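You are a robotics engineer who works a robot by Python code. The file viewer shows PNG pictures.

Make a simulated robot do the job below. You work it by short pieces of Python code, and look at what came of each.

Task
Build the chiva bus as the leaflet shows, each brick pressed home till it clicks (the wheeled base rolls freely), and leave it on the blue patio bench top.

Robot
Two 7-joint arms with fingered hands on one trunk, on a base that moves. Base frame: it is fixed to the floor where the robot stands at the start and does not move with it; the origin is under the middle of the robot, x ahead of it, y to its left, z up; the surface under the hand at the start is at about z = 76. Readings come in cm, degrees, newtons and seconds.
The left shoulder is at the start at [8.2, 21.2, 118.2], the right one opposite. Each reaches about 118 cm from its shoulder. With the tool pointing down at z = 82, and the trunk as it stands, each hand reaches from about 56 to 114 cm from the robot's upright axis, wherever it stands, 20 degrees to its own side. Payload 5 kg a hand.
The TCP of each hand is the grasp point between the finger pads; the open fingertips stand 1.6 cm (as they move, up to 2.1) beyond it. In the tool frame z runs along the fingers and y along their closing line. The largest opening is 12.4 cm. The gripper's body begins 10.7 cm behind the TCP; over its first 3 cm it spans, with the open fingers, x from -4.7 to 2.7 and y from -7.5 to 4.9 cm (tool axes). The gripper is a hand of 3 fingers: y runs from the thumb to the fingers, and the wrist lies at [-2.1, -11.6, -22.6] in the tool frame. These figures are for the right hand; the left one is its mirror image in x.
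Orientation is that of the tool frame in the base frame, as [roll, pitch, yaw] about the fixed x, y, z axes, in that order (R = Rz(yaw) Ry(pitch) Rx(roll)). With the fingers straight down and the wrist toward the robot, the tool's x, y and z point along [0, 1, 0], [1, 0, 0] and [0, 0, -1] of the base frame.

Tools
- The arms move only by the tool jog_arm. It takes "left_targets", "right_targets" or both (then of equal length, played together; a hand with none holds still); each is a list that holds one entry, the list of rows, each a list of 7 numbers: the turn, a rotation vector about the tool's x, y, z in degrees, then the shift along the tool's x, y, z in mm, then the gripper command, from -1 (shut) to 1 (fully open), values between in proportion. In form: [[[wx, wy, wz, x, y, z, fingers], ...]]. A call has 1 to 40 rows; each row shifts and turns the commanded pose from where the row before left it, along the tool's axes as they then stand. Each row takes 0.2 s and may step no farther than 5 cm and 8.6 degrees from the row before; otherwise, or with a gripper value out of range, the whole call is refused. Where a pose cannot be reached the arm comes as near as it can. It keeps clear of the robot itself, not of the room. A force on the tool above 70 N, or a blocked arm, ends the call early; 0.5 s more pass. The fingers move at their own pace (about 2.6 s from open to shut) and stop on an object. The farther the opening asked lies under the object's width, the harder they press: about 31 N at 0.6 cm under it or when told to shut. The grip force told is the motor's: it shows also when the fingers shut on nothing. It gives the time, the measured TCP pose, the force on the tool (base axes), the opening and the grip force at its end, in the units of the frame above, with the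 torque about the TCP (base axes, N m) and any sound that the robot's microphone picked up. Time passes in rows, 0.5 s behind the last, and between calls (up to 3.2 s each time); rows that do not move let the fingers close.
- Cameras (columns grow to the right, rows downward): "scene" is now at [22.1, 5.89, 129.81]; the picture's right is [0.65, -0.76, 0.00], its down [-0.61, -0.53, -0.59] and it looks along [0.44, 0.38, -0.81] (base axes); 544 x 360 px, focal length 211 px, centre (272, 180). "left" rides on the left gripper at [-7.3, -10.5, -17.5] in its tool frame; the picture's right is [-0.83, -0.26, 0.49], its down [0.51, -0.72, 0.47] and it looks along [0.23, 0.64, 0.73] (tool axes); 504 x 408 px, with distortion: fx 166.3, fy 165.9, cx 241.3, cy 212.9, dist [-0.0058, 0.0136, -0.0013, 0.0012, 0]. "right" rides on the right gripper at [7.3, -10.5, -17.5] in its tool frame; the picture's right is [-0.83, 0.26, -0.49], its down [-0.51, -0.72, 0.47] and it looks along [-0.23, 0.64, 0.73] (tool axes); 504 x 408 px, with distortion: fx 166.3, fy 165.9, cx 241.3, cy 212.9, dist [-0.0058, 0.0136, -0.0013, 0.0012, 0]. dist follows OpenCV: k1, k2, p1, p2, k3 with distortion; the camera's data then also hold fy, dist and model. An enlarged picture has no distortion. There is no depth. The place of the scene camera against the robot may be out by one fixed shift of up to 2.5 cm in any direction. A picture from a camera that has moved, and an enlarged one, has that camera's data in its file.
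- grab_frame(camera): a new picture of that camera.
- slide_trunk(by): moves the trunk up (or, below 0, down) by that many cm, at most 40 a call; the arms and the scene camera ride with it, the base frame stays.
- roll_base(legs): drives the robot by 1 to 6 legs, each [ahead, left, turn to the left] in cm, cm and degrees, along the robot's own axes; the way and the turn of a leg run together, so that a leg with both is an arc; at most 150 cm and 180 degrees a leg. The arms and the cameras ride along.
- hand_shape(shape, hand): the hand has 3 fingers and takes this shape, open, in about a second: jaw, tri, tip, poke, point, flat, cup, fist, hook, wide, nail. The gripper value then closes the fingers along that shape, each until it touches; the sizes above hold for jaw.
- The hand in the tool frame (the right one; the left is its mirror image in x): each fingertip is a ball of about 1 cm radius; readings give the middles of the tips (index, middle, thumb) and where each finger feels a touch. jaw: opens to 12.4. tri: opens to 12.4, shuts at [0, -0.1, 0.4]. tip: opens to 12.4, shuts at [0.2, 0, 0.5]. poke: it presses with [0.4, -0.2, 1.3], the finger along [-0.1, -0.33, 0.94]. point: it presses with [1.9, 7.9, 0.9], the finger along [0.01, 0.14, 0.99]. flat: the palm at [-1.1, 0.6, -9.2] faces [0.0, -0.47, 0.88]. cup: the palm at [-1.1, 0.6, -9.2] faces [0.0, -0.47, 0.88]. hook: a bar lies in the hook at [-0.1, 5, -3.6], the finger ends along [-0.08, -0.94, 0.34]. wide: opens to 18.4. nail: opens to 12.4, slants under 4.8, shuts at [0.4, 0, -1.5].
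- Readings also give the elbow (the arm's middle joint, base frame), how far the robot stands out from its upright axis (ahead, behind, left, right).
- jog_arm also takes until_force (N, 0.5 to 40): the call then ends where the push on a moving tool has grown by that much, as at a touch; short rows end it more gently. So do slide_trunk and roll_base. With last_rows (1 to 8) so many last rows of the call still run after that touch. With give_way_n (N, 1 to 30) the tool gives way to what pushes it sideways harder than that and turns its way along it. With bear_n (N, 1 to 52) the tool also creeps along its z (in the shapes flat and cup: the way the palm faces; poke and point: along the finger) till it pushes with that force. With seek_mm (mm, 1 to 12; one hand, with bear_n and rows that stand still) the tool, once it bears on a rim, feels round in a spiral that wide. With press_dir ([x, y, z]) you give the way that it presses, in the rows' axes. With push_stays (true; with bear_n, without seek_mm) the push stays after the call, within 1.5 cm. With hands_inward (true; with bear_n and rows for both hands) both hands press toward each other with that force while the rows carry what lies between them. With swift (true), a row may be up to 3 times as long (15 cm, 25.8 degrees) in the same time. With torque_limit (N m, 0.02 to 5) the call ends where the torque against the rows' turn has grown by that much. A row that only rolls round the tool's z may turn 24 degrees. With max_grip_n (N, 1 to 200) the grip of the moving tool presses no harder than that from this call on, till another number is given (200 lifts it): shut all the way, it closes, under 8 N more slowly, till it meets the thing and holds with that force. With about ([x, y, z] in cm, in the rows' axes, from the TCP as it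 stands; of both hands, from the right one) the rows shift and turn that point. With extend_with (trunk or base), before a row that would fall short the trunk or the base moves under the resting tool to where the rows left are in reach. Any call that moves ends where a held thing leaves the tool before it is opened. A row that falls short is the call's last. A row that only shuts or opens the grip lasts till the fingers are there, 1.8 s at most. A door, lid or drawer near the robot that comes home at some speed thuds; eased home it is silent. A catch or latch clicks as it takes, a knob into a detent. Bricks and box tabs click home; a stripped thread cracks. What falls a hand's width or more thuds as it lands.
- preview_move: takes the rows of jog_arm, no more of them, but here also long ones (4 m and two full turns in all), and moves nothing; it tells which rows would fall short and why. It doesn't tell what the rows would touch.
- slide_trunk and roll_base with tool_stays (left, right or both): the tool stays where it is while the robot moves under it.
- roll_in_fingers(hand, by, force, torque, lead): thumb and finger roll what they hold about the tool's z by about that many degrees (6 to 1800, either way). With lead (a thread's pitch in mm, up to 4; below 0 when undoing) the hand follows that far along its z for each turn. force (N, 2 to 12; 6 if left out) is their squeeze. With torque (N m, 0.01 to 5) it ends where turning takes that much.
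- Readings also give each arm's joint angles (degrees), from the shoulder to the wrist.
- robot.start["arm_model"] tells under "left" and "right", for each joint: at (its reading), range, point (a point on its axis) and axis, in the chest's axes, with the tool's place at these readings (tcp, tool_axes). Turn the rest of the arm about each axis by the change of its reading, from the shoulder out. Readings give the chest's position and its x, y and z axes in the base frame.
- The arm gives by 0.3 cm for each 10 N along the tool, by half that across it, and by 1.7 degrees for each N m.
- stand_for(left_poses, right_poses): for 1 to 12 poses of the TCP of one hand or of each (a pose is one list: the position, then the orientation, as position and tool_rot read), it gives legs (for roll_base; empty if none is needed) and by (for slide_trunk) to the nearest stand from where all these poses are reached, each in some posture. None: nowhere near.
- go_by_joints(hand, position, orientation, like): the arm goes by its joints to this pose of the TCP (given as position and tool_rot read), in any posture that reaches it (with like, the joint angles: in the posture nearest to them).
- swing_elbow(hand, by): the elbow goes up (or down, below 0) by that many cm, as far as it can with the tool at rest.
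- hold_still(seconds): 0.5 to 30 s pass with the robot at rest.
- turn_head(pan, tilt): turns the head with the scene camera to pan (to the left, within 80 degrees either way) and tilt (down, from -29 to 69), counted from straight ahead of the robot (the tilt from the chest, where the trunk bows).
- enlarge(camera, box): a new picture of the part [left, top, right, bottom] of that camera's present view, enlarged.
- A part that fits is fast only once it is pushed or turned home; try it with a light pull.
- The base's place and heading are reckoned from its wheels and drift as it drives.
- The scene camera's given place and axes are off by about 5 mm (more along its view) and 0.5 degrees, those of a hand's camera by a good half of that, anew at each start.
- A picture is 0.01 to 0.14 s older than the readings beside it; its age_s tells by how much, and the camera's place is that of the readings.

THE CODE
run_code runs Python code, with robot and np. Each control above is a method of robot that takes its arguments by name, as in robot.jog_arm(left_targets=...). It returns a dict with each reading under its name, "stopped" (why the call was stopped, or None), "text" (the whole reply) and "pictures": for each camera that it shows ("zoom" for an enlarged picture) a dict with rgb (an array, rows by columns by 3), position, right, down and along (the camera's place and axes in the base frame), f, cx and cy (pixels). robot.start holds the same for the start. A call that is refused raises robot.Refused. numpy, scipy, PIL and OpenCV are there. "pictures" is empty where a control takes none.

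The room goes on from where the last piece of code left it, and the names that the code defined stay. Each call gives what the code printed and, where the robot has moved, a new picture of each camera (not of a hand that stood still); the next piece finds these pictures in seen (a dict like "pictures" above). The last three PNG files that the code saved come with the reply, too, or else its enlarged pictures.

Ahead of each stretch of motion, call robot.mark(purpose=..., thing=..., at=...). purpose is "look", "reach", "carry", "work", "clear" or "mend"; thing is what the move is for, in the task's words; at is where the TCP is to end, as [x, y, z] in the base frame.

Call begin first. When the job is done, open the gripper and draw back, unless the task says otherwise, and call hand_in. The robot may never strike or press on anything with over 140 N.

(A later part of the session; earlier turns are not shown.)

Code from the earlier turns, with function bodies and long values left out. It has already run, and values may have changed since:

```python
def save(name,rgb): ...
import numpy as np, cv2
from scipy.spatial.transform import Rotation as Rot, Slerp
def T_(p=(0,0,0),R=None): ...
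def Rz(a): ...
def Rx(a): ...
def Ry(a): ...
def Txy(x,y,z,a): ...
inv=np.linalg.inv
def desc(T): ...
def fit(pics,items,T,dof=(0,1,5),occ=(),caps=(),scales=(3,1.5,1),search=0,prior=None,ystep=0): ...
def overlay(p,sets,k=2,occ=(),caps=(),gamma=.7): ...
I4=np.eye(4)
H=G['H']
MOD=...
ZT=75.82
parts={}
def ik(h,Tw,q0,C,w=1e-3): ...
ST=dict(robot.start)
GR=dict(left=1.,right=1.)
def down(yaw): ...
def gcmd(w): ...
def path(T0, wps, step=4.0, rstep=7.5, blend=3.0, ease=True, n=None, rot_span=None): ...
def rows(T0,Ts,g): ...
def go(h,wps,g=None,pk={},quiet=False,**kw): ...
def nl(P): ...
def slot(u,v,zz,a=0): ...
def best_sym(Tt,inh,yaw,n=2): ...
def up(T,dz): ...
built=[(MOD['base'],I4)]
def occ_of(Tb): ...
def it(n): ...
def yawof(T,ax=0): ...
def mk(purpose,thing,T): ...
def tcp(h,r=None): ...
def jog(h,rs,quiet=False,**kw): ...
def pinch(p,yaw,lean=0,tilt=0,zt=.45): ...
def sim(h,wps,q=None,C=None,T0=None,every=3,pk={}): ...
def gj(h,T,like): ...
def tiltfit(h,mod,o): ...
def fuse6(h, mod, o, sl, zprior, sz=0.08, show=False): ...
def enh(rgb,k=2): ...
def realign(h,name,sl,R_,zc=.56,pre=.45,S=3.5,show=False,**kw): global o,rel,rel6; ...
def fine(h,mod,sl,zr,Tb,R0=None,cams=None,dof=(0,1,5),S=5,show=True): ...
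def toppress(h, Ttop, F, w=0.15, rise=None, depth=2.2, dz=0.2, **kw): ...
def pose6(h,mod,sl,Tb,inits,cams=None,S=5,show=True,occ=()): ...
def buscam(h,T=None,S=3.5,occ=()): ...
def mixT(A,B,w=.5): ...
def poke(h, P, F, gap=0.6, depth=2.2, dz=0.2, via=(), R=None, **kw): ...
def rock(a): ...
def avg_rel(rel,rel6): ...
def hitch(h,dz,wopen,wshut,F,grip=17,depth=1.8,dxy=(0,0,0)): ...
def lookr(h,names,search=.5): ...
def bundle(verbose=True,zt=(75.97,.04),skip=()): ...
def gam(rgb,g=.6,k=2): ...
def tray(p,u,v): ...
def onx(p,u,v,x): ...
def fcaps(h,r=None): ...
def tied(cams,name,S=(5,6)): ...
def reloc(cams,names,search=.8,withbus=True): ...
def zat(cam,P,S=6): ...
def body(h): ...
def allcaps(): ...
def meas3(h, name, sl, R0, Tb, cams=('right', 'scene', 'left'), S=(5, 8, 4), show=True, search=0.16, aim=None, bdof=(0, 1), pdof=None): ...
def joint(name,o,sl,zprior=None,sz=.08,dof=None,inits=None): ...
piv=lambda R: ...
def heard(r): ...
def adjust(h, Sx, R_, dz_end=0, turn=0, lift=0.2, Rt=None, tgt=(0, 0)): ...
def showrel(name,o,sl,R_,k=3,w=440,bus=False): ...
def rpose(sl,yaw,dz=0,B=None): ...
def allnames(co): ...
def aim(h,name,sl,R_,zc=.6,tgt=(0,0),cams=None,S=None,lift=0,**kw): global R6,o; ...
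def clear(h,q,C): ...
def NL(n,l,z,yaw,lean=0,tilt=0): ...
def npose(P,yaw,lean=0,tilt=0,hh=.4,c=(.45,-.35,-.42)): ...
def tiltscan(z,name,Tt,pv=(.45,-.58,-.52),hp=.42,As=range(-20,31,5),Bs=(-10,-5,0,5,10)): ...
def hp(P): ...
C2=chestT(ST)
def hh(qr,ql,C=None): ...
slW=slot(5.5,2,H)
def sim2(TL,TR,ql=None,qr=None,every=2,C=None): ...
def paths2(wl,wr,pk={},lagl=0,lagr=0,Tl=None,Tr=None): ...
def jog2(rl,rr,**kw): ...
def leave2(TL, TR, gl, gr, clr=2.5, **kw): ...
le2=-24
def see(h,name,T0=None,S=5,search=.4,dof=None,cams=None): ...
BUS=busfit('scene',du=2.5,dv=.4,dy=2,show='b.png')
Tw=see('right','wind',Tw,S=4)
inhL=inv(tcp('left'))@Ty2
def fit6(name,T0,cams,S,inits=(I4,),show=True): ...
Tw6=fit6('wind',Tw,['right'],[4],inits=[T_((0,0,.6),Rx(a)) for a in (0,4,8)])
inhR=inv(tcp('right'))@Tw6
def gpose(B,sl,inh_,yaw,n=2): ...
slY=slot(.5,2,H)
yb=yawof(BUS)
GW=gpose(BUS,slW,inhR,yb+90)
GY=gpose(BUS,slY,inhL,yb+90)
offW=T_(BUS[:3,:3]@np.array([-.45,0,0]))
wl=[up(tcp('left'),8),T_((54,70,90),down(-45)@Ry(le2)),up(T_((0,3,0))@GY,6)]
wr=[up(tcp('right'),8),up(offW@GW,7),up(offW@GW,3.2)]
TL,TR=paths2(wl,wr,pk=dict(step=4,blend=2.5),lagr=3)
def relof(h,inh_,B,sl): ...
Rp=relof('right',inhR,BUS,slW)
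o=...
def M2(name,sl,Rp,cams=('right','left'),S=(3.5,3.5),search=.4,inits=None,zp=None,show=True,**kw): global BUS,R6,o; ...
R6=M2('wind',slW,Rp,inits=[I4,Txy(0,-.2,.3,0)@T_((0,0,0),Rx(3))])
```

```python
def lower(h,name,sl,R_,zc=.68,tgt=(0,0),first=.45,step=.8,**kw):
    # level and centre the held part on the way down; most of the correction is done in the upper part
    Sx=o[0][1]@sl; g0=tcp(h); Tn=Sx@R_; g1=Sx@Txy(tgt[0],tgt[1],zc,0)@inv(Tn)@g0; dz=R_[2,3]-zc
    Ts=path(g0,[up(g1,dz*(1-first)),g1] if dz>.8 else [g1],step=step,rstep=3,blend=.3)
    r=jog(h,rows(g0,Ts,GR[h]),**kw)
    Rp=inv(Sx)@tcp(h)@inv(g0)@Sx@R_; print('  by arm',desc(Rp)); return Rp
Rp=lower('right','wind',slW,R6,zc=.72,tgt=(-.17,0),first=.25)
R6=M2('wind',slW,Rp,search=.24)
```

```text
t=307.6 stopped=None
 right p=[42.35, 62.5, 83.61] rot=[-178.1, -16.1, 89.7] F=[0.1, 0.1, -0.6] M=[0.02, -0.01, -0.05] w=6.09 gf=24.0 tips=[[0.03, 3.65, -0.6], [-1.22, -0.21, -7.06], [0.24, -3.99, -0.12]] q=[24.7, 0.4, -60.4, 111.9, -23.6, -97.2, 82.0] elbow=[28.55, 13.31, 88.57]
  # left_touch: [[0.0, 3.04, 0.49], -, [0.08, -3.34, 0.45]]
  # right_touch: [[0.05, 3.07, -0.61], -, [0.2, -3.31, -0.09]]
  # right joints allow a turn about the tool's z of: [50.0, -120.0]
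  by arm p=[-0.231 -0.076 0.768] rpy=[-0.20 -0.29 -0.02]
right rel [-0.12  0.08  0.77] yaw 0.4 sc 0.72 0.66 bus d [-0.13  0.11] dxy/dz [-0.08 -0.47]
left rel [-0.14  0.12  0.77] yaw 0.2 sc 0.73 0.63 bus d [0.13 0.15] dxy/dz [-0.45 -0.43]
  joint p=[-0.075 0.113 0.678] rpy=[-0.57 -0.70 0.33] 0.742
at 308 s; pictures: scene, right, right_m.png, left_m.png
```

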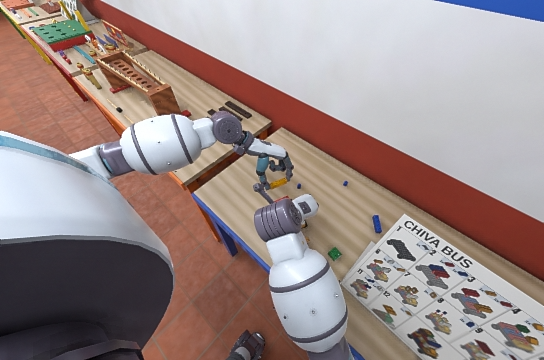

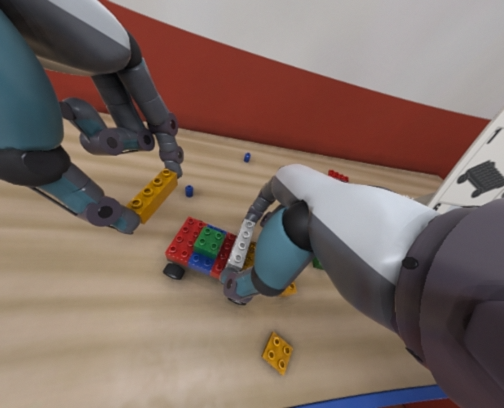

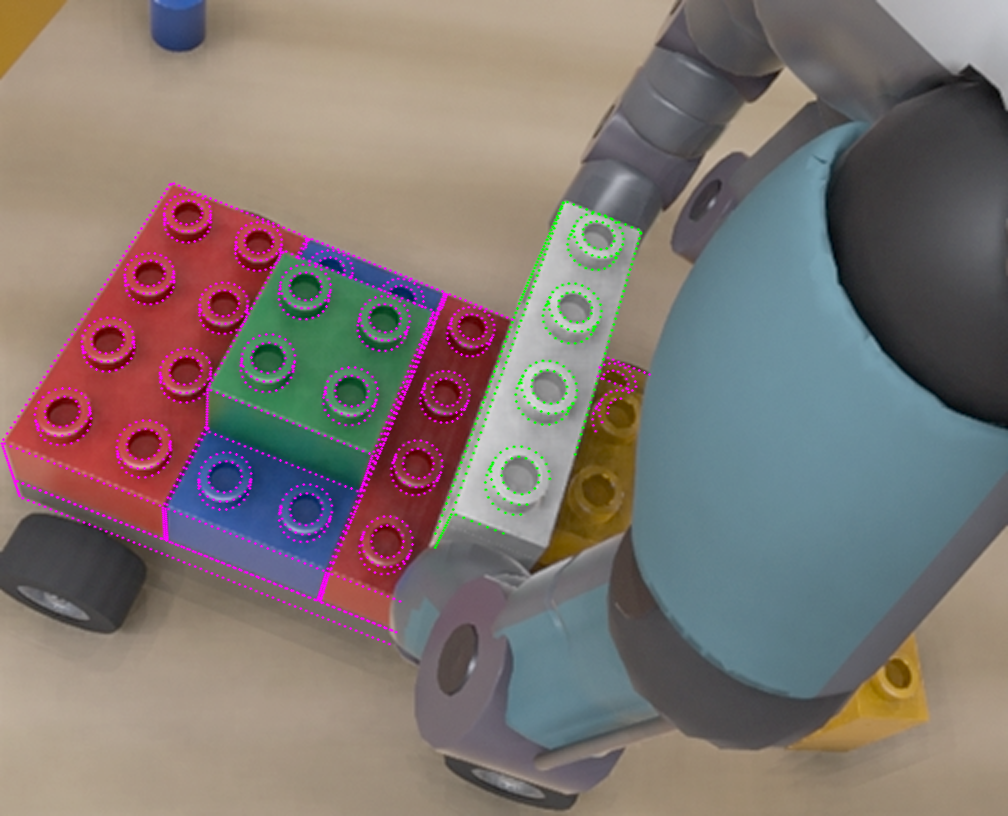

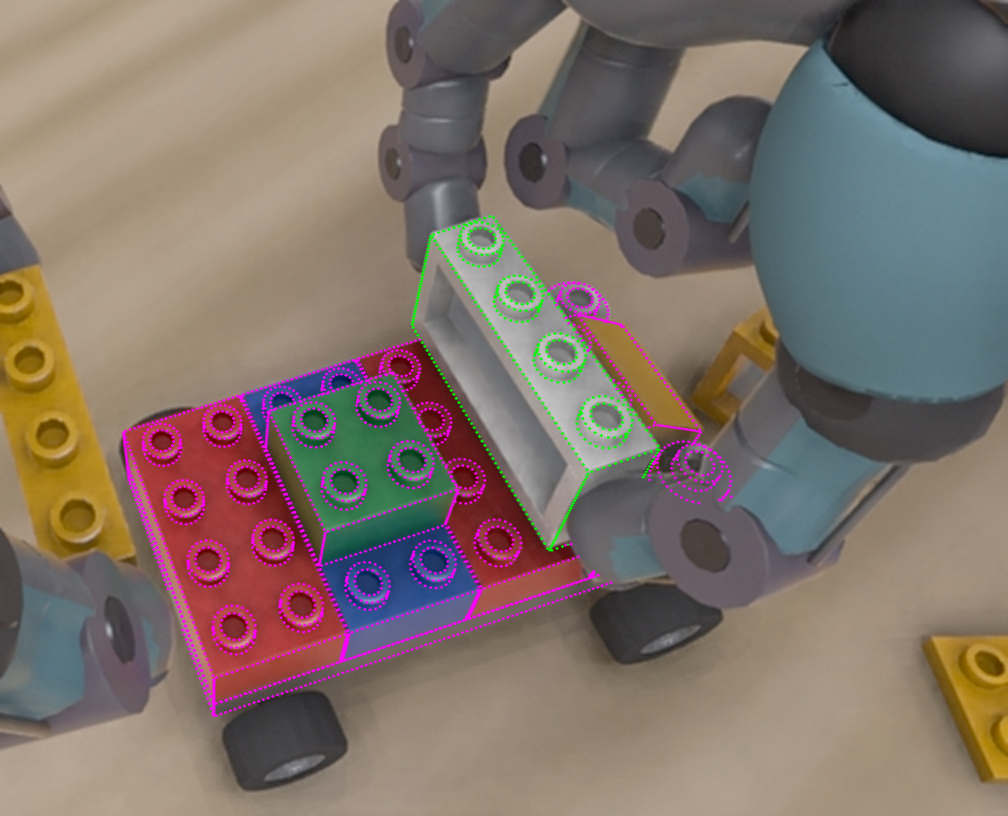

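```python
def seat(h,name,thing,sl,R_,F,depth=2.0,dz=.16,tgt=(0,0),lev=1.,**kw):
    Sx=o[0][1]@sl; g0=tcp(h); Tn=Sx@R_; zc=max(R_[2,3]-.1,.5) if R_[2,3]>.5 else R_[2,3]
    Rt=Rot.from_rotvec(Rot.from_matrix(R_[:3,:3]).as_rotvec()*(1-lev)).as_matrix()
    g1=Sx@T_((tgt[0],tgt[1],zc),Rt)@inv(Tn)@g0; mk('work',thing,up(g1,-zc))
    Ts=[g1,up(g1,-.08)]+[up(g1,-.08-dz*k) for k in range(1,int(depth/dz)+1)]
    r=jog(h,rows(g0,Ts,GR[h]),until_force=F,**kw); print(heard(r))
    Rp=inv(Sx)@tcp(h)@inv(g0)@Sx@R_; print('  by arm',desc(Rp)); return r,Rp
r,Rp=seat('right','wind','white windscreen',slW,R6,24,max_grip_n=28)
R6=M2('wind',slW,Txy(0,0,max(Rp[2,3],0),0),search=.24)
```

```text
t=310.9 stopped=stopped in row 14 (right hand): the force on the tool changed by as much as was asked; the commanded pose now lies on the row's line, as far along as the tool got
 right p=[42.2, 62.63, 83.38] rot=[-178.1, -17.3, 89.2] F=[0.9, -0.5, 5.4] M=[-0.02, 0.12, 0.0] w=5.98 gf=28.2 tips=[[0.23, 3.59, -0.68], [-1.22, -0.21, -7.06], [0.1, -4.12, -0.02]] q=[24.2, 0.9, -60.4, 112.0, -23.9, -95.9, 83.2] elbow=[28.57, 12.54, 88.42]
  # left_touch: [[0.07, 3.21, 0.42], -, [-0.03, -3.19, 0.41]]
  # right_touch: [[0.2, 2.99, -0.71], -, [0.13, -3.26, -0.1]]
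  # right joints allow a turn about the tool's z of: [50.0, -120.0]
  # stopped in row 14 (right hand): the force on the tool changed by as much as was asked; the commanded pose now lies on the row's line, as far along as the tool got
[]
  by arm p=[-0.045 0.002 0.572] rpy=[-0.43 0.61 -0.04]
right rel [-0.14 -0.04  0.57] yaw -0.1 sc 0.74 0.67 bus d [ 0.06 -0.12] dxy/dz [-0.06 -0.48]
left rel [-0.19 -0.02  0.57] yaw -0.0 sc 0.73 0.61 bus d [ 0.36 -0.18] dxy/dz [-0.45 -0.42]
  joint p=[-0.111 0.130 0.432] rpy=[1.29 -0.20 0.47] 0.751
at 311 s; pictures: scene, right, right_m.png, left_m.png
```

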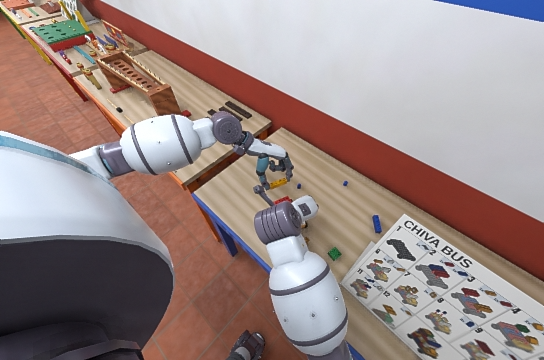

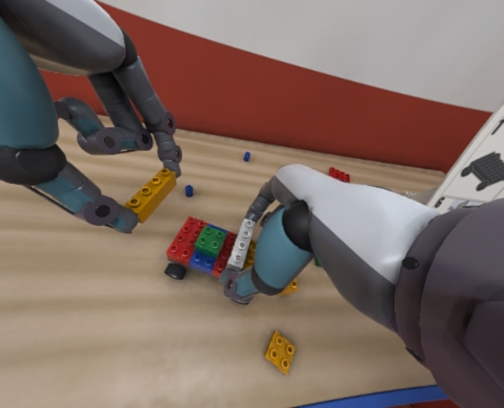

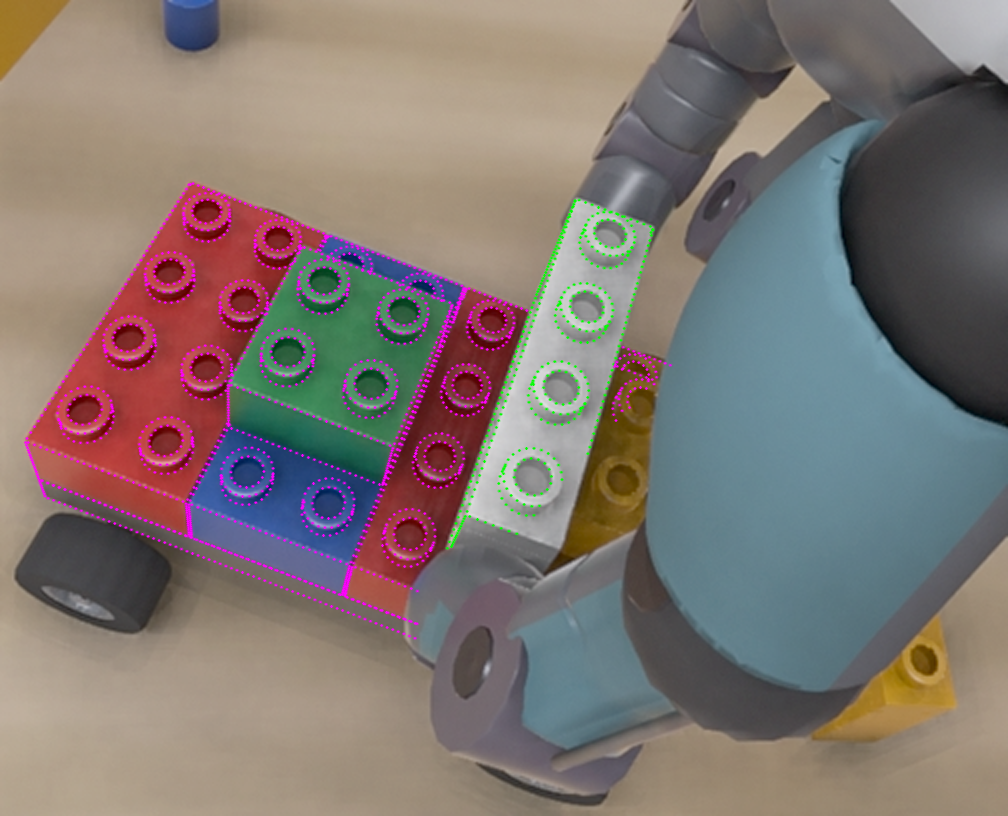

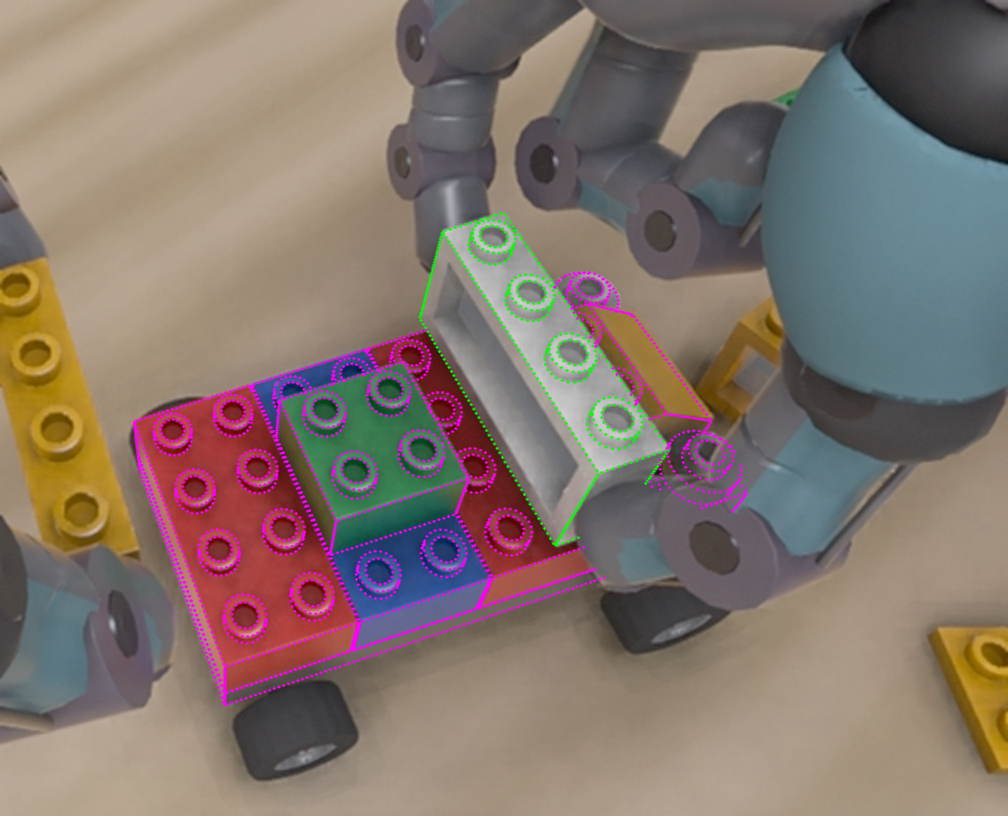

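```python
def nudge(h,name,sl,R_,zc=.56,tgt=(0,0),lift=.25,lev=1.,**kw):
    Sx=o[0][1]@sl; g0=tcp(h); un=.035*max(ST[h+'_force'][2],0) if ST[h+'_force'][2]>1.5 else 0
    Rt=Rot.from_rotvec(Rot.from_matrix(R_[:3,:3]).as_rotvec()*(1-lev)).as_matrix()
    r=jog(h,adjust(h,Sx,R_,dz_end=zc-R_[2,3]+un,lift=lift+un if lift else 0,Rt=Rt,tgt=tgt),**kw)
    Rp=inv(Sx)@tcp(h)@inv(g0)@Sx@R_; print('  by arm',desc(Rp)); return Rp
mk('mend','white windscreen',tcp('right'))
Rp=nudge('right','wind',slW,T_(R6[:3,3],Rx(.5)@Rz(.3)),zc=.58,tgt=(.03,0),lift=.15)
R6=M2('wind',slW,Rp,search=.24,show=False)
```

```text
t=312.2 stopped=None
 right p=[42.05, 62.29, 83.57] rot=[-178.0, -16.9, 89.2] F=[-0.4, -0.4, 1.3] M=[0.02, -0.03, 0.02] w=6.04 gf=27.9 tips=[[0.23, 3.59, -0.68], [-1.22, -0.21, -7.06], [0.1, -4.12, -0.02]] q=[24.0, 0.8, -60.4, 112.3, -23.9, -96.5, 82.8] elbow=[28.0, 12.93, 88.3]
  # left_touch: [[-0.04, 3.09, 0.52], -, [0.01, -3.29, 0.39]]
  # right_touch: [[0.23, 2.98, -0.65], -, [0.12, -3.23, -0.09]]
  # right joints allow a turn about the tool's z of: [50.0, -120.0]
  by arm p=[0.183 0.169 0.526] rpy=[0.32 -0.49 0.18]
right rel [-0.02 -0.11  0.53] yaw 0.3 sc 0.72 0.66 bus d [ 0.19 -0.21] dxy/dz [-0.07 -0.47]
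left rel [ 0.01 -0.11  0.53] yaw -0.1 sc 0.73 0.64 bus d [ 0.29 -0.13] dxy/dz [-0.46 -0.42]
  joint p=[-0.018 -0.056 0.566] rpy=[1.35 -0.50 0.31] 0.748
at 312 s; pictures: scene, 1138_zoom.png, 1140_zoom.png
```

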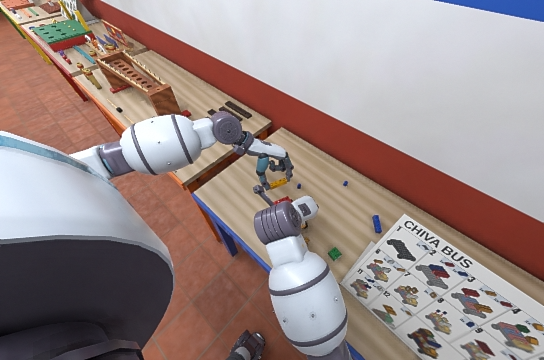

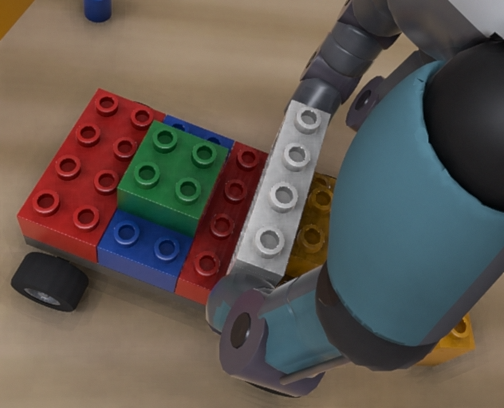

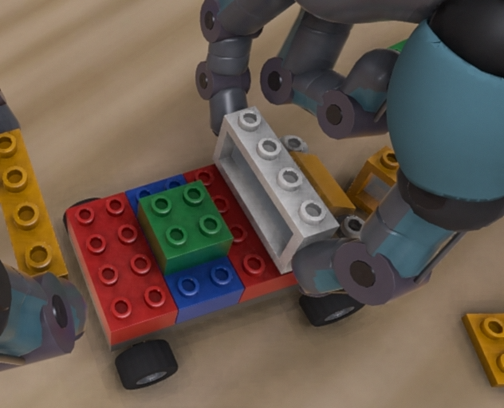

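```python
r,Rp=seat('right','wind','white windscreen',slW,R6,26,lev=.6,depth=2.6,max_grip_n=30)
R6=M2('wind',slW,Txy(0,0,max(Rp[2,3],0),0),search=.24)
```

```text
t=315.9 stopped=stopped in row 16 (right hand): the force on the tool changed by as much as was asked; the commanded pose now lies on the row's line, as far along as the tool got
 right p=[42.16, 62.38, 82.79] rot=[-177.4, -17.9, 88.8] F=[-0.4, 0.6, 4.6] M=[0.01, 0.12, -0.07] w=5.96 gf=26.0 tips=[[0.22, 3.49, -0.85], [-1.22, -0.21, -7.06], [0.08, -4.22, 0.03]] q=[23.6, 1.3, -59.8, 111.9, -23.2, -94.9, 83.7] elbow=[27.84, 12.08, 88.11]
  # left_touch: [[-0.04, 3.11, 0.52], -, [-0.01, -3.37, 0.3]]
  # right_touch: [[0.22, 2.92, -0.8], -, [0.16, -3.4, -0.15]]
  # right joints allow a turn about the tool's z of: [50.0, -120.0]
  # heard: click
  # stopped in row 16 (right hand): the force on the tool changed by as much as was asked; the commanded pose now lies on the row's line, as far along as the tool got
['heard: click']
  by arm p=[-0.119 -0.027 -0.208] rpy=[0.71 0.58 0.23]
right rel [-0.01 -0.03  0.  ] yaw -0.4 sc 0.75 0.66 bus d [-0.15  0.07] dxy/dz [-0.06 -0.46]
left rel [ 0.   -0.01  0.  ] yaw -0.3 sc 0.73 0.61 bus d [0.1  0.09] dxy/dz [-0.45 -0.41]
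  joint p=[-0.009 -0.023 0.013] rpy=[0.09 -0.05 -0.34] 0.744
at 316 s; pictures: scene, right, right_m.png, left_m.png
```

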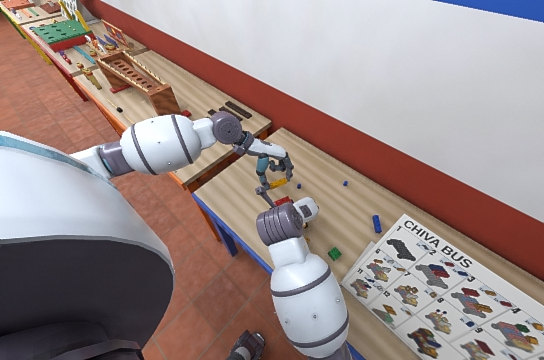

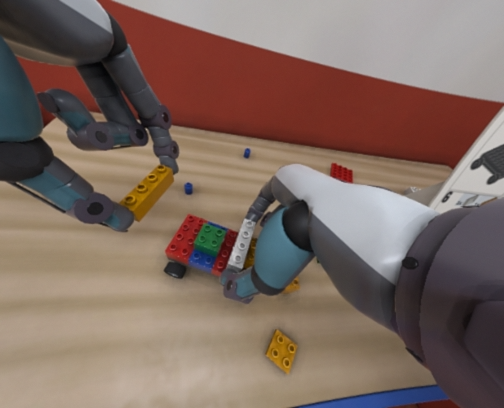

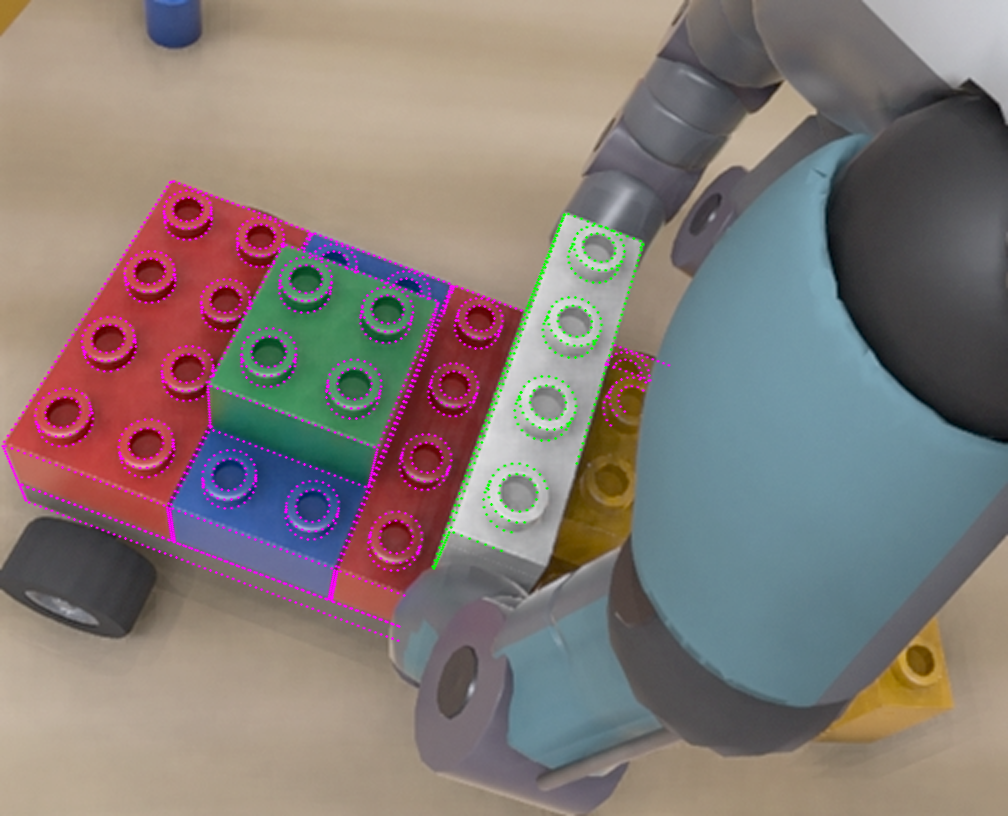

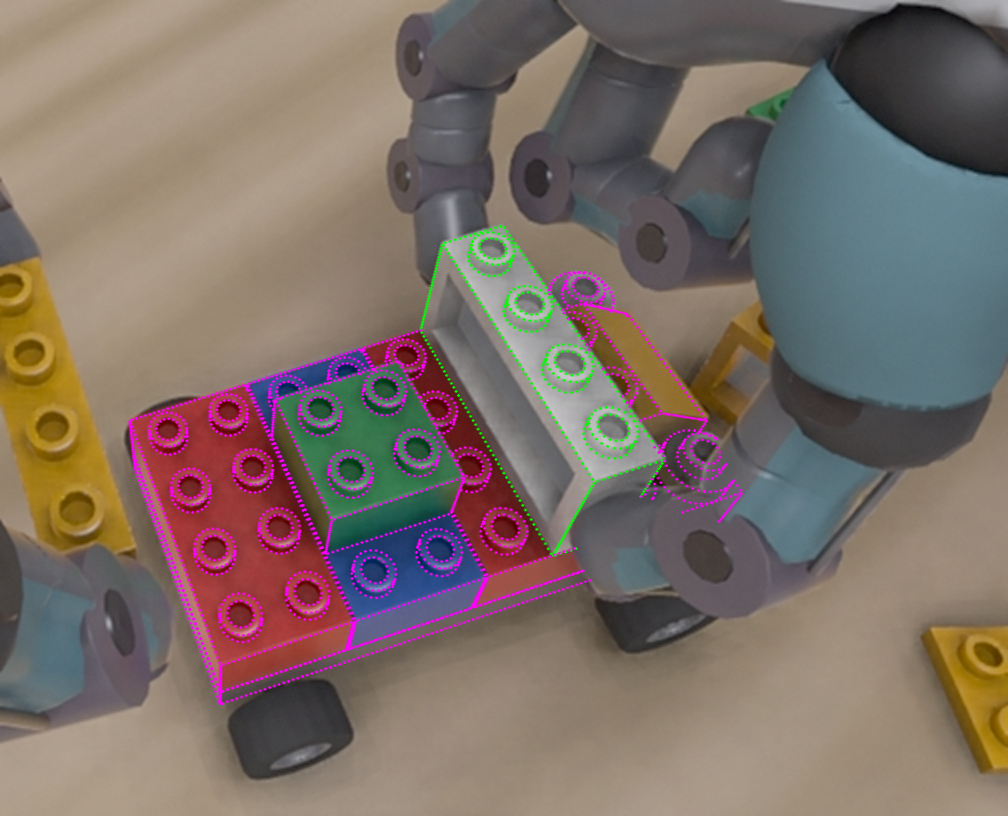

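```python
built.append((MOD['wind'],slW))
BUS=o[1][1].copy()
Ty6=fit6('y14',tcp('left')@inhL,['left','right'],[4,4],show=False)
Tl_=fit6('y14',tcp('left')@inhL,['left'],[4],show=False); print(desc(inv(tcp('left'))@Tl_),desc(inhL))
GY=gpose(BUS,slY,inhL,yawof(BUS)+90); mk('carry','yellow 1x4 brick',GY)
q=sim('left',[up(GY,3.5),up(GY,.8)],every=9); print(hh(ST['right_joint angles'],q))
r=go('left',[up(GY,3.2),up(GY,.8)],pk=dict(step=1.6,blend=1.2))
Rp=relof('left',inhL,BUS,slY); print(desc(Rp))
R6=M2('y14',slY,Rp,cams=('left','right'),search=.32)
```

```text
p=[42.273 73.412 86.937] rpy=[-0.61 -0.81 88.32] 0.608
p=[42.390 73.369 86.820] rpy=[-1.45 0.08 88.46] 0.743
p=[0.531 0.132 1.940] rpy=[178.99 24.04 0.28] p=[0.481 -0.027 1.691] rpy=[179.85 24.04 -0.02]
0 [42.2 72.6 88. ] e=0.00 [  2.  59.  -4. 117.  79. -52.   1.] elbow [-13.  83. 110.] clear 20.0 bench/hand
3 [42.2 70.6 83.6] e=0.00 [  2.  56.  -8. 115.  74. -50.   1.] elbow [-13.  81. 107.] clear 15.7 bench/hand
worst (15.7, 'bench/hand', 3)
(3.8, 'cam/cam')
t=317.6 stopped=None
 left p=[42.18, 70.44, 83.31] rot=[-179.8, 23.9, 89.3] F=[0.3, 0.6, -0.2] M=[-0.02, 0.02, 0.0] w=5.64 gf=13.4 tips=[[0.01, 3.78, 0.54], [1.3, -0.24, -7.08], [0.07, -4.14, 0.42]] q=[1.7, 55.8, -8.0, 115.3, 73.9, -49.6, 1.1] elbow=[-13.54, 81.53, 107.58]
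  # left_touch: [[-0.03, 3.09, 0.49], -, [0.01, -3.26, 0.45]]
  # right_touch: [[0.21, 3.01, -0.82], -, [0.08, -3.38, -0.09]]
  # left joints allow a turn about the tool's z of: [180.0, -80.0]
p=[0.025 0.013 0.557] rpy=[0.13 0.17 0.21]
left rel [ 0.06 -0.02  0.56] yaw -0.2 sc 0.72 0.61 bus d [-0.02  0.05] dxy/dz [-0.03 -0.53]
right rel [ 0.07 -0.    0.56] yaw -0.0 sc 0.75 0.65 bus d [-0.2   0.06] dxy/dz [ 0.33 -0.47]
  joint p=[0.032 0.002 0.519] rpy=[0.03 0.97 -0.10] 0.744
at 318 s; pictures: scene, left, left_m.png, right_m.png
```

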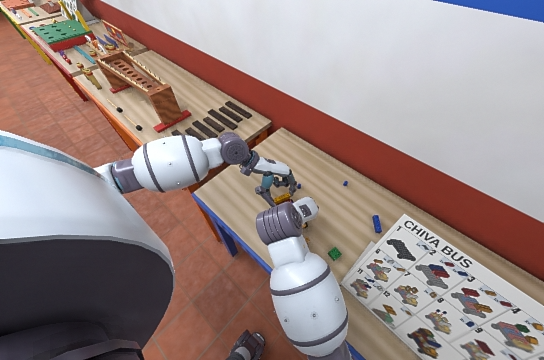

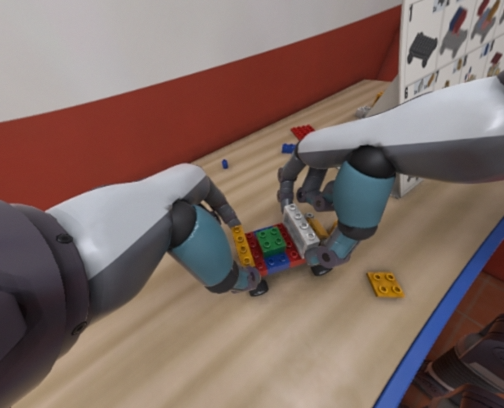

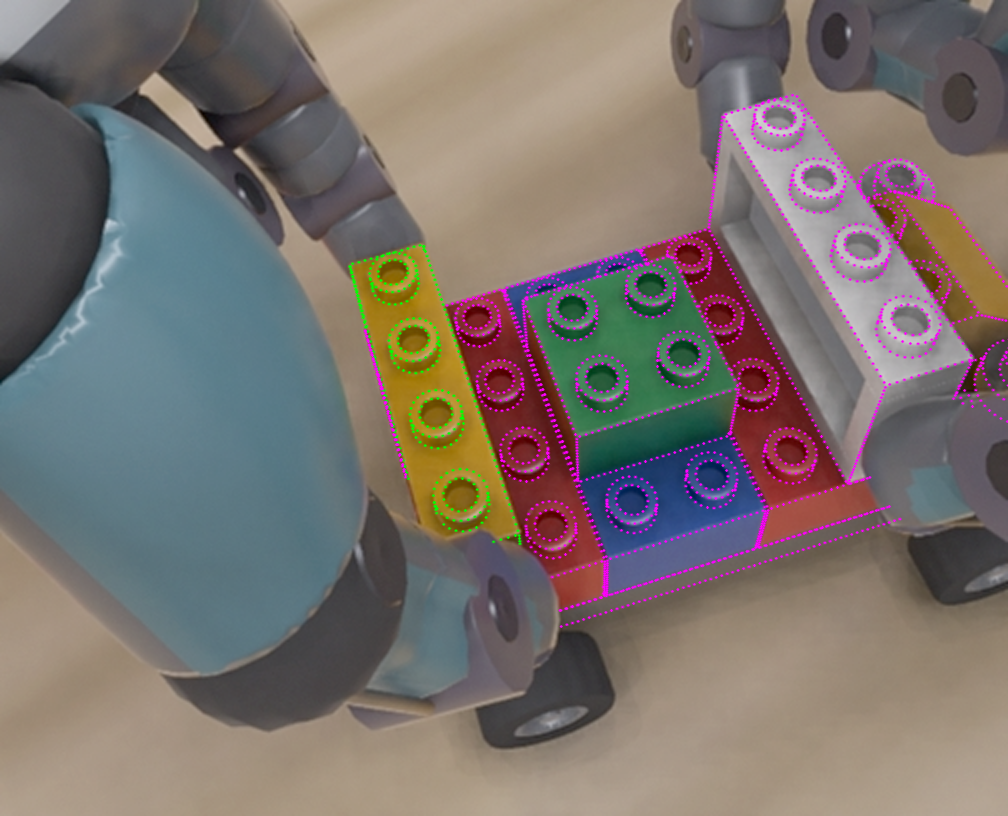

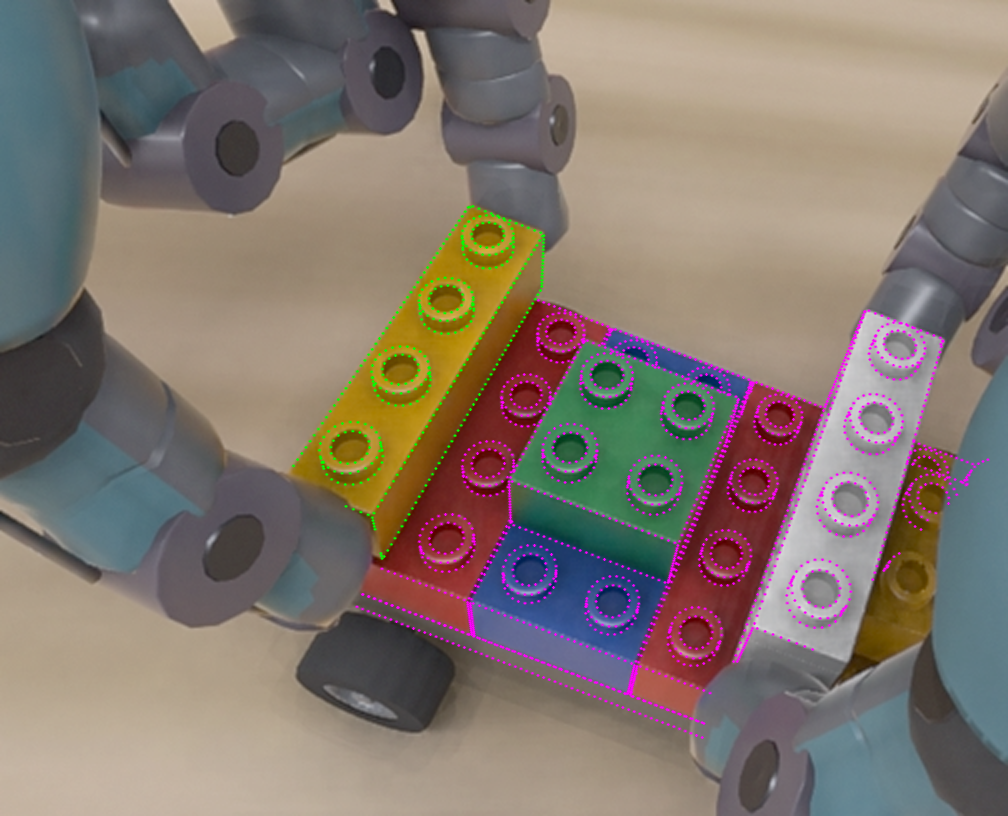

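```python
GR['left']=gcmd(4.9)
r,Rp=seat('left','y14','yellow 1x4 brick',slY,R6,26,lev=.6,depth=2.4,max_grip_n=26)
R6=M2('y14',slY,Txy(0,0,max(Rp[2,3],0),0),cams=('left','right'),search=.24)
```

```text
t=321.2 stopped=stopped in row 15 (left hand): the force on the tool changed by as much as was asked; the commanded pose now lies on the row's line, as far along as the tool got
 left p=[42.21, 70.7, 82.6] rot=[179.9, 24.4, 89.2] F=[-1.0, 0.5, 4.0] M=[0.01, -0.03, 0.06] w=5.51 gf=26.6 tips=[[-0.13, 3.61, 0.49], [1.3, -0.24, -7.08], [-0.08, -4.1, 0.42]] q=[2.0, 55.3, -8.4, 114.0, 75.0, -49.2, -0.4] elbow=[-13.0, 81.24, 106.94]
  # left_touch: [[-0.06, 2.97, 0.51], -, [-0.18, -3.29, 0.29]]
  # right_touch: [[0.32, 3.04, -0.77], -, [0.23, -3.41, -0.14]]
  # left joints allow a turn about the tool's z of: [180.0, -80.0]
  # heard: click
  # stopped in row 15 (left hand): the force on the tool changed by as much as was asked; the commanded pose now lies on the row's line, as far along as the tool got
['heard: click']
  by arm p=[-0.154 -0.067 -0.295] rpy=[0.08 0.44 -0.15]
left rel [ 0.01 -0.02  0.  ] yaw -0.2 sc 0.74 0.62 bus d [-0.19  0.13] dxy/dz [-0.04 -0.53]
right rel [ 0. -0.  0.] yaw -0.1 sc 0.74 0.66 bus d [-0.15  0.09] dxy/dz [ 0.33 -0.46]
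  joint p=[-0.012 -0.018 -0.005] rpy=[-0.22 0.52 -0.13] 0.757
at 322 s; pictures: scene, left, left_m.png, right_m.png
```

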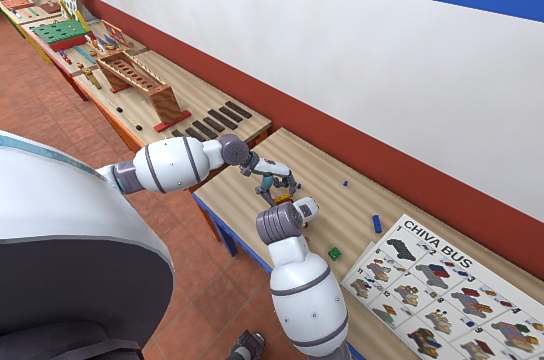

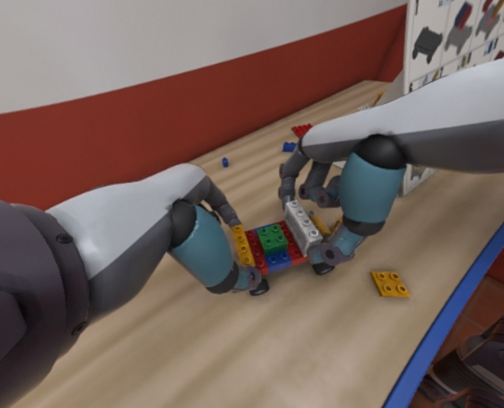

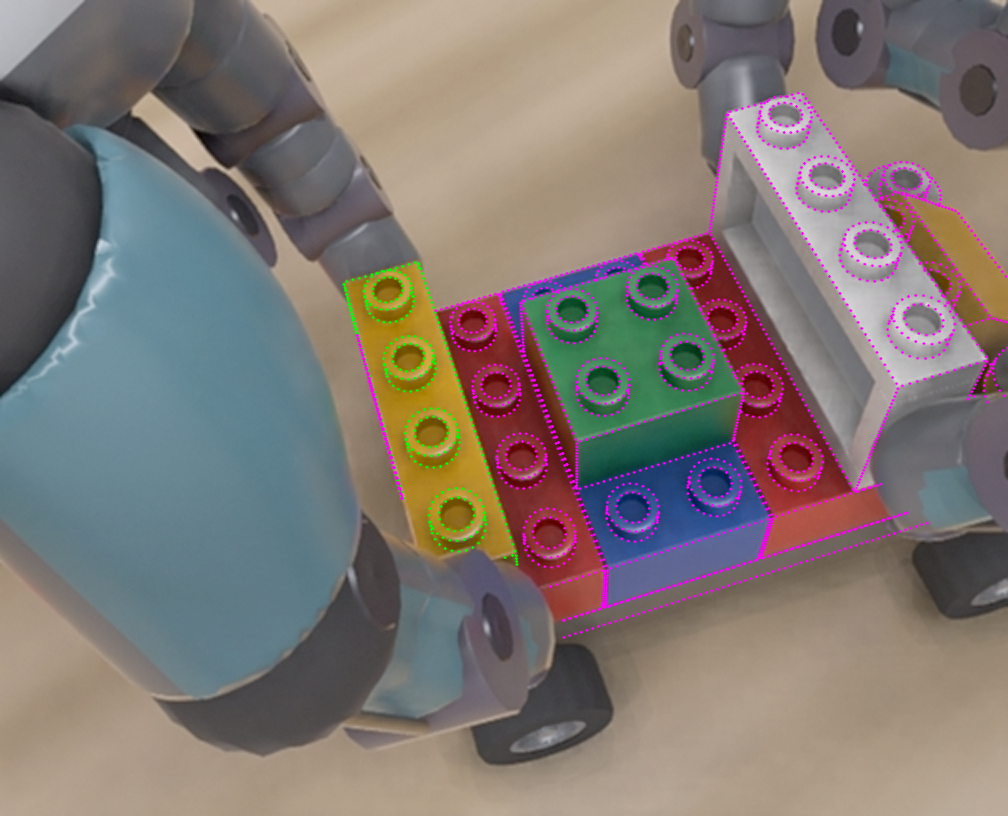

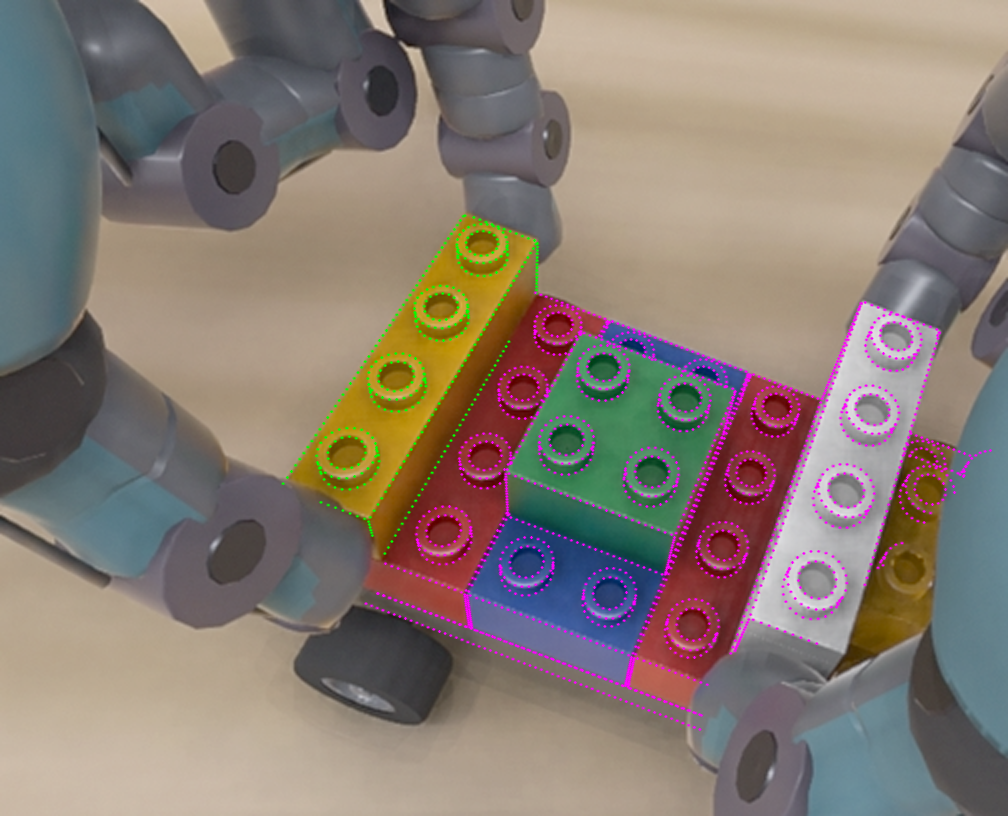

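```python
built.append((MOD['b14'],slY))
parts['winB'][1]=Txy(81.35,11.2,ZT,179.); parts['white'][1]=Txy(78.92,18.6,ZT,179.3)
WA=parts['winA'][1]; WB=parts['winB'][1]; print(desc(WA),nl(WA[:3,3]),nl(WB[:3,3]))
HW=3.55
for leR in (8,14,20):
    TgB=pinch(WB[:3,3]+[0,0,HW],89,leR); TgA=pinch(WA[:3,3]+[0,0,HW],yawof(WA)-90,-8)
    T1l=up(tcp('left'),7); T1r=up(tcp('right'),7)
    ql=ik('left',T1l,np.array(ST['left_joint angles']),C2)[0]; qr=ik('right',T1r,np.array(ST['right_joint angles']),C2)[0]
    wr=[NL(58,32,107,35,14),NL(66,8,112,65,14),NL(76,-22,111,85,leR),NL(80,-21,96,89,leR),up(TgB,5),TgB]
    wl=[T_((42,64,91),down(-35)@Ry(-15)),up(TgA,7),TgA]
    TL,TR=paths2(wl,wr,pk=dict(step=4.3,blend=3),lagl=10,Tl=T1l,Tr=T1r); print('lean',leR); sim2(TL,TR,ql,qr,every=4)
```

```text
p=[41.965 53.592 75.971] rpy=[0.00 0.00 16.35] [58.3 35.2] [ 80.  -18.4]
lean 8
0 [42. 71. 90.] [42. 61. 91.] e 0.0 0.0 [(21.6, 'bench/hand'), (10.2, 'bench/el'), (6.2, 'cam/cam')]
4 [42. 71. 90.] [ 43.  52. 105.] e 0.0 0.0 [(21.6, 'bench/hand'), (7.6, 'bench/el'), (20.8, 'hand/hand')]
8 [42. 71. 90.] [ 52.  39. 110.] e 0.0 0.0 [(21.6, 'bench/hand'), (10.6, 'leaflet/hand'), (34.1, 'hand/hand')]
12 [42. 68. 90.] [ 62.  27. 112.] e 0.0 0.0 [(22.2, 'bench/hand'), (11.3, 'leaflet/hand'), (44.9, 'hand/hand')]
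16 [42. 64. 91.] [ 73.  14. 111.] e 0.0 0.0 [(21.1, 'leaflet/hand'), (10.8, 'leaflet/hand'), (51.3, 'ua/ua')]
20 [42. 59. 89.] [ 80.   7. 104.] e 0.0 0.0 [(15.8, 'leaflet/hand'), (7.7, 'leaflet/hand'), (50.5, 'ua/ua')]
24 [42. 54. 85.] [82. 10. 88.] e 0.0 0.0 [(11.1, 'leaflet/hand'), (3.6, 'leaflet/fa'), (48.1, 'ua/ua')]
27 [42. 54. 80.] [81. 11. 80.] e 0.0 0.0 [(10.2, 'leaflet/hand'), (0.9, 'leaflet/fa'), (47.2, 'ua/ua')]
worst [(10.2, 'leaflet/hand'), (0.9, 'leaflet/fa'), (6.2, 'cam/cam')] [ 27.  45. -37. 114.  78. -78. -53.] [ 32.  40. -10.  80.  78. -85. -63.]
lean 14
0 [42. 71. 90.] [42. 61. 91.] e 0.0 0.0 [(21.6, 'bench/hand'), (10.2, 'bench/el'), (6.2, 'cam/cam')]
4 [42. 71. 90.] [ 43.  52. 105.] e 0.0 0.0 [(21.6, 'bench/hand'), (7.6, 'bench/el'), (20.8, 'hand/hand')]
8 [42. 71. 90.] [ 52.  39. 110.] e 0.0 0.0 [(21.6, 'bench/hand'), (10.6, 'leaflet/hand'), (34.1, 'hand/hand')]
12 [42. 68. 90.] [ 62.  27. 112.] e 0.0 0.0 [(22.2, 'bench/hand'), (11.3, 'leaflet/hand'), (45.0, 'hand/hand')]
16 [42. 64. 91.] [ 73.  14. 111.] e 0.0 0.0 [(21.1, 'leaflet/hand'), (10.8, 'leaflet/hand'), (51.1, 'ua/ua')]
20 [42. 59. 89.] [ 80.   7. 104.] e 0.0 0.0 [(15.8, 'leaflet/hand'), (7.9, 'leaflet/hand'), (50.7, 'ua/ua')]
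24 [42. 54. 85.] [82. 10. 88.] e 0.0 0.0 [(11.1, 'leaflet/hand'), (3.4, 'leaflet/fa'), (48.3, 'ua/ua')]
27 [42. 54. 80.] [81. 11. 80.] e 0.0 0.0 [(10.2, 'leaflet/hand'), (0.8, 'leaflet/fa'), (47.3, 'ua/ua')]
worst [(10.2, 'leaflet/hand'), (0.8, 'leaflet/fa'), (6.2, 'cam/cam')] [ 27.  45. -37. 114.  78. -78. -53.] [ 36.  42. -15.  75.  83. -87. -61.]
lean 20
0 [42. 71. 90.] [42. 61. 91.] e 0.0 0.0 [(21.6, 'bench/hand'), (10.2, 'bench/el'), (6.2, 'cam/cam')]
4 [42. 71. 90.] [ 43.  52. 105.] e 0.0 0.0 [(21.6, 'bench/hand'), (7.6, 'bench/el'), (20.8, 'hand/hand')]
8 [42. 71. 90.] [ 52.  39. 110.] e 0.0 0.0 [(21.6, 'bench/hand'), (10.6, 'leaflet/hand'), (34.1, 'hand/hand')]
12 [42. 68. 90.] [ 62.  27. 112.] e 0.0 0.0 [(22.2, 'bench/hand'), (11.3, 'leaflet/hand'), (45.0, 'hand/hand')]
16 [42. 64. 91.] [ 73.  14. 111.] e 0.0 0.0 [(21.1, 'leaflet/hand'), (10.8, 'leaflet/hand'), (51.2, 'ua/ua')]
20 [42. 59. 89.] [ 80.   7. 104.] e 0.0 0.0 [(15.8, 'leaflet/hand'), (8.2, 'leaflet/hand'), (50.9, 'ua/ua')]
24 [42. 54. 85.] [82. 10. 88.] e 0.0 0.0 [(11.1, 'leaflet/hand'), (3.4, 'leaflet/fa'), (48.4, 'ua/ua')]
27 [42. 54. 80.] [82. 11. 80.] e 0.0 0.0 [(10.2, 'leaflet/hand'), (0.8, 'leaflet/fa'), (47.4, 'ua/ua')]
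worst [(10.2, 'leaflet/hand'), (0.8, 'leaflet/fa'), (6.2, 'cam/cam')] [ 27.  45. -37. 114.  78. -78. -53.] [ 40.  42. -20.  70.  87. -89. -61.]
at 322 s; pictures: none, as the robot has not moved
```

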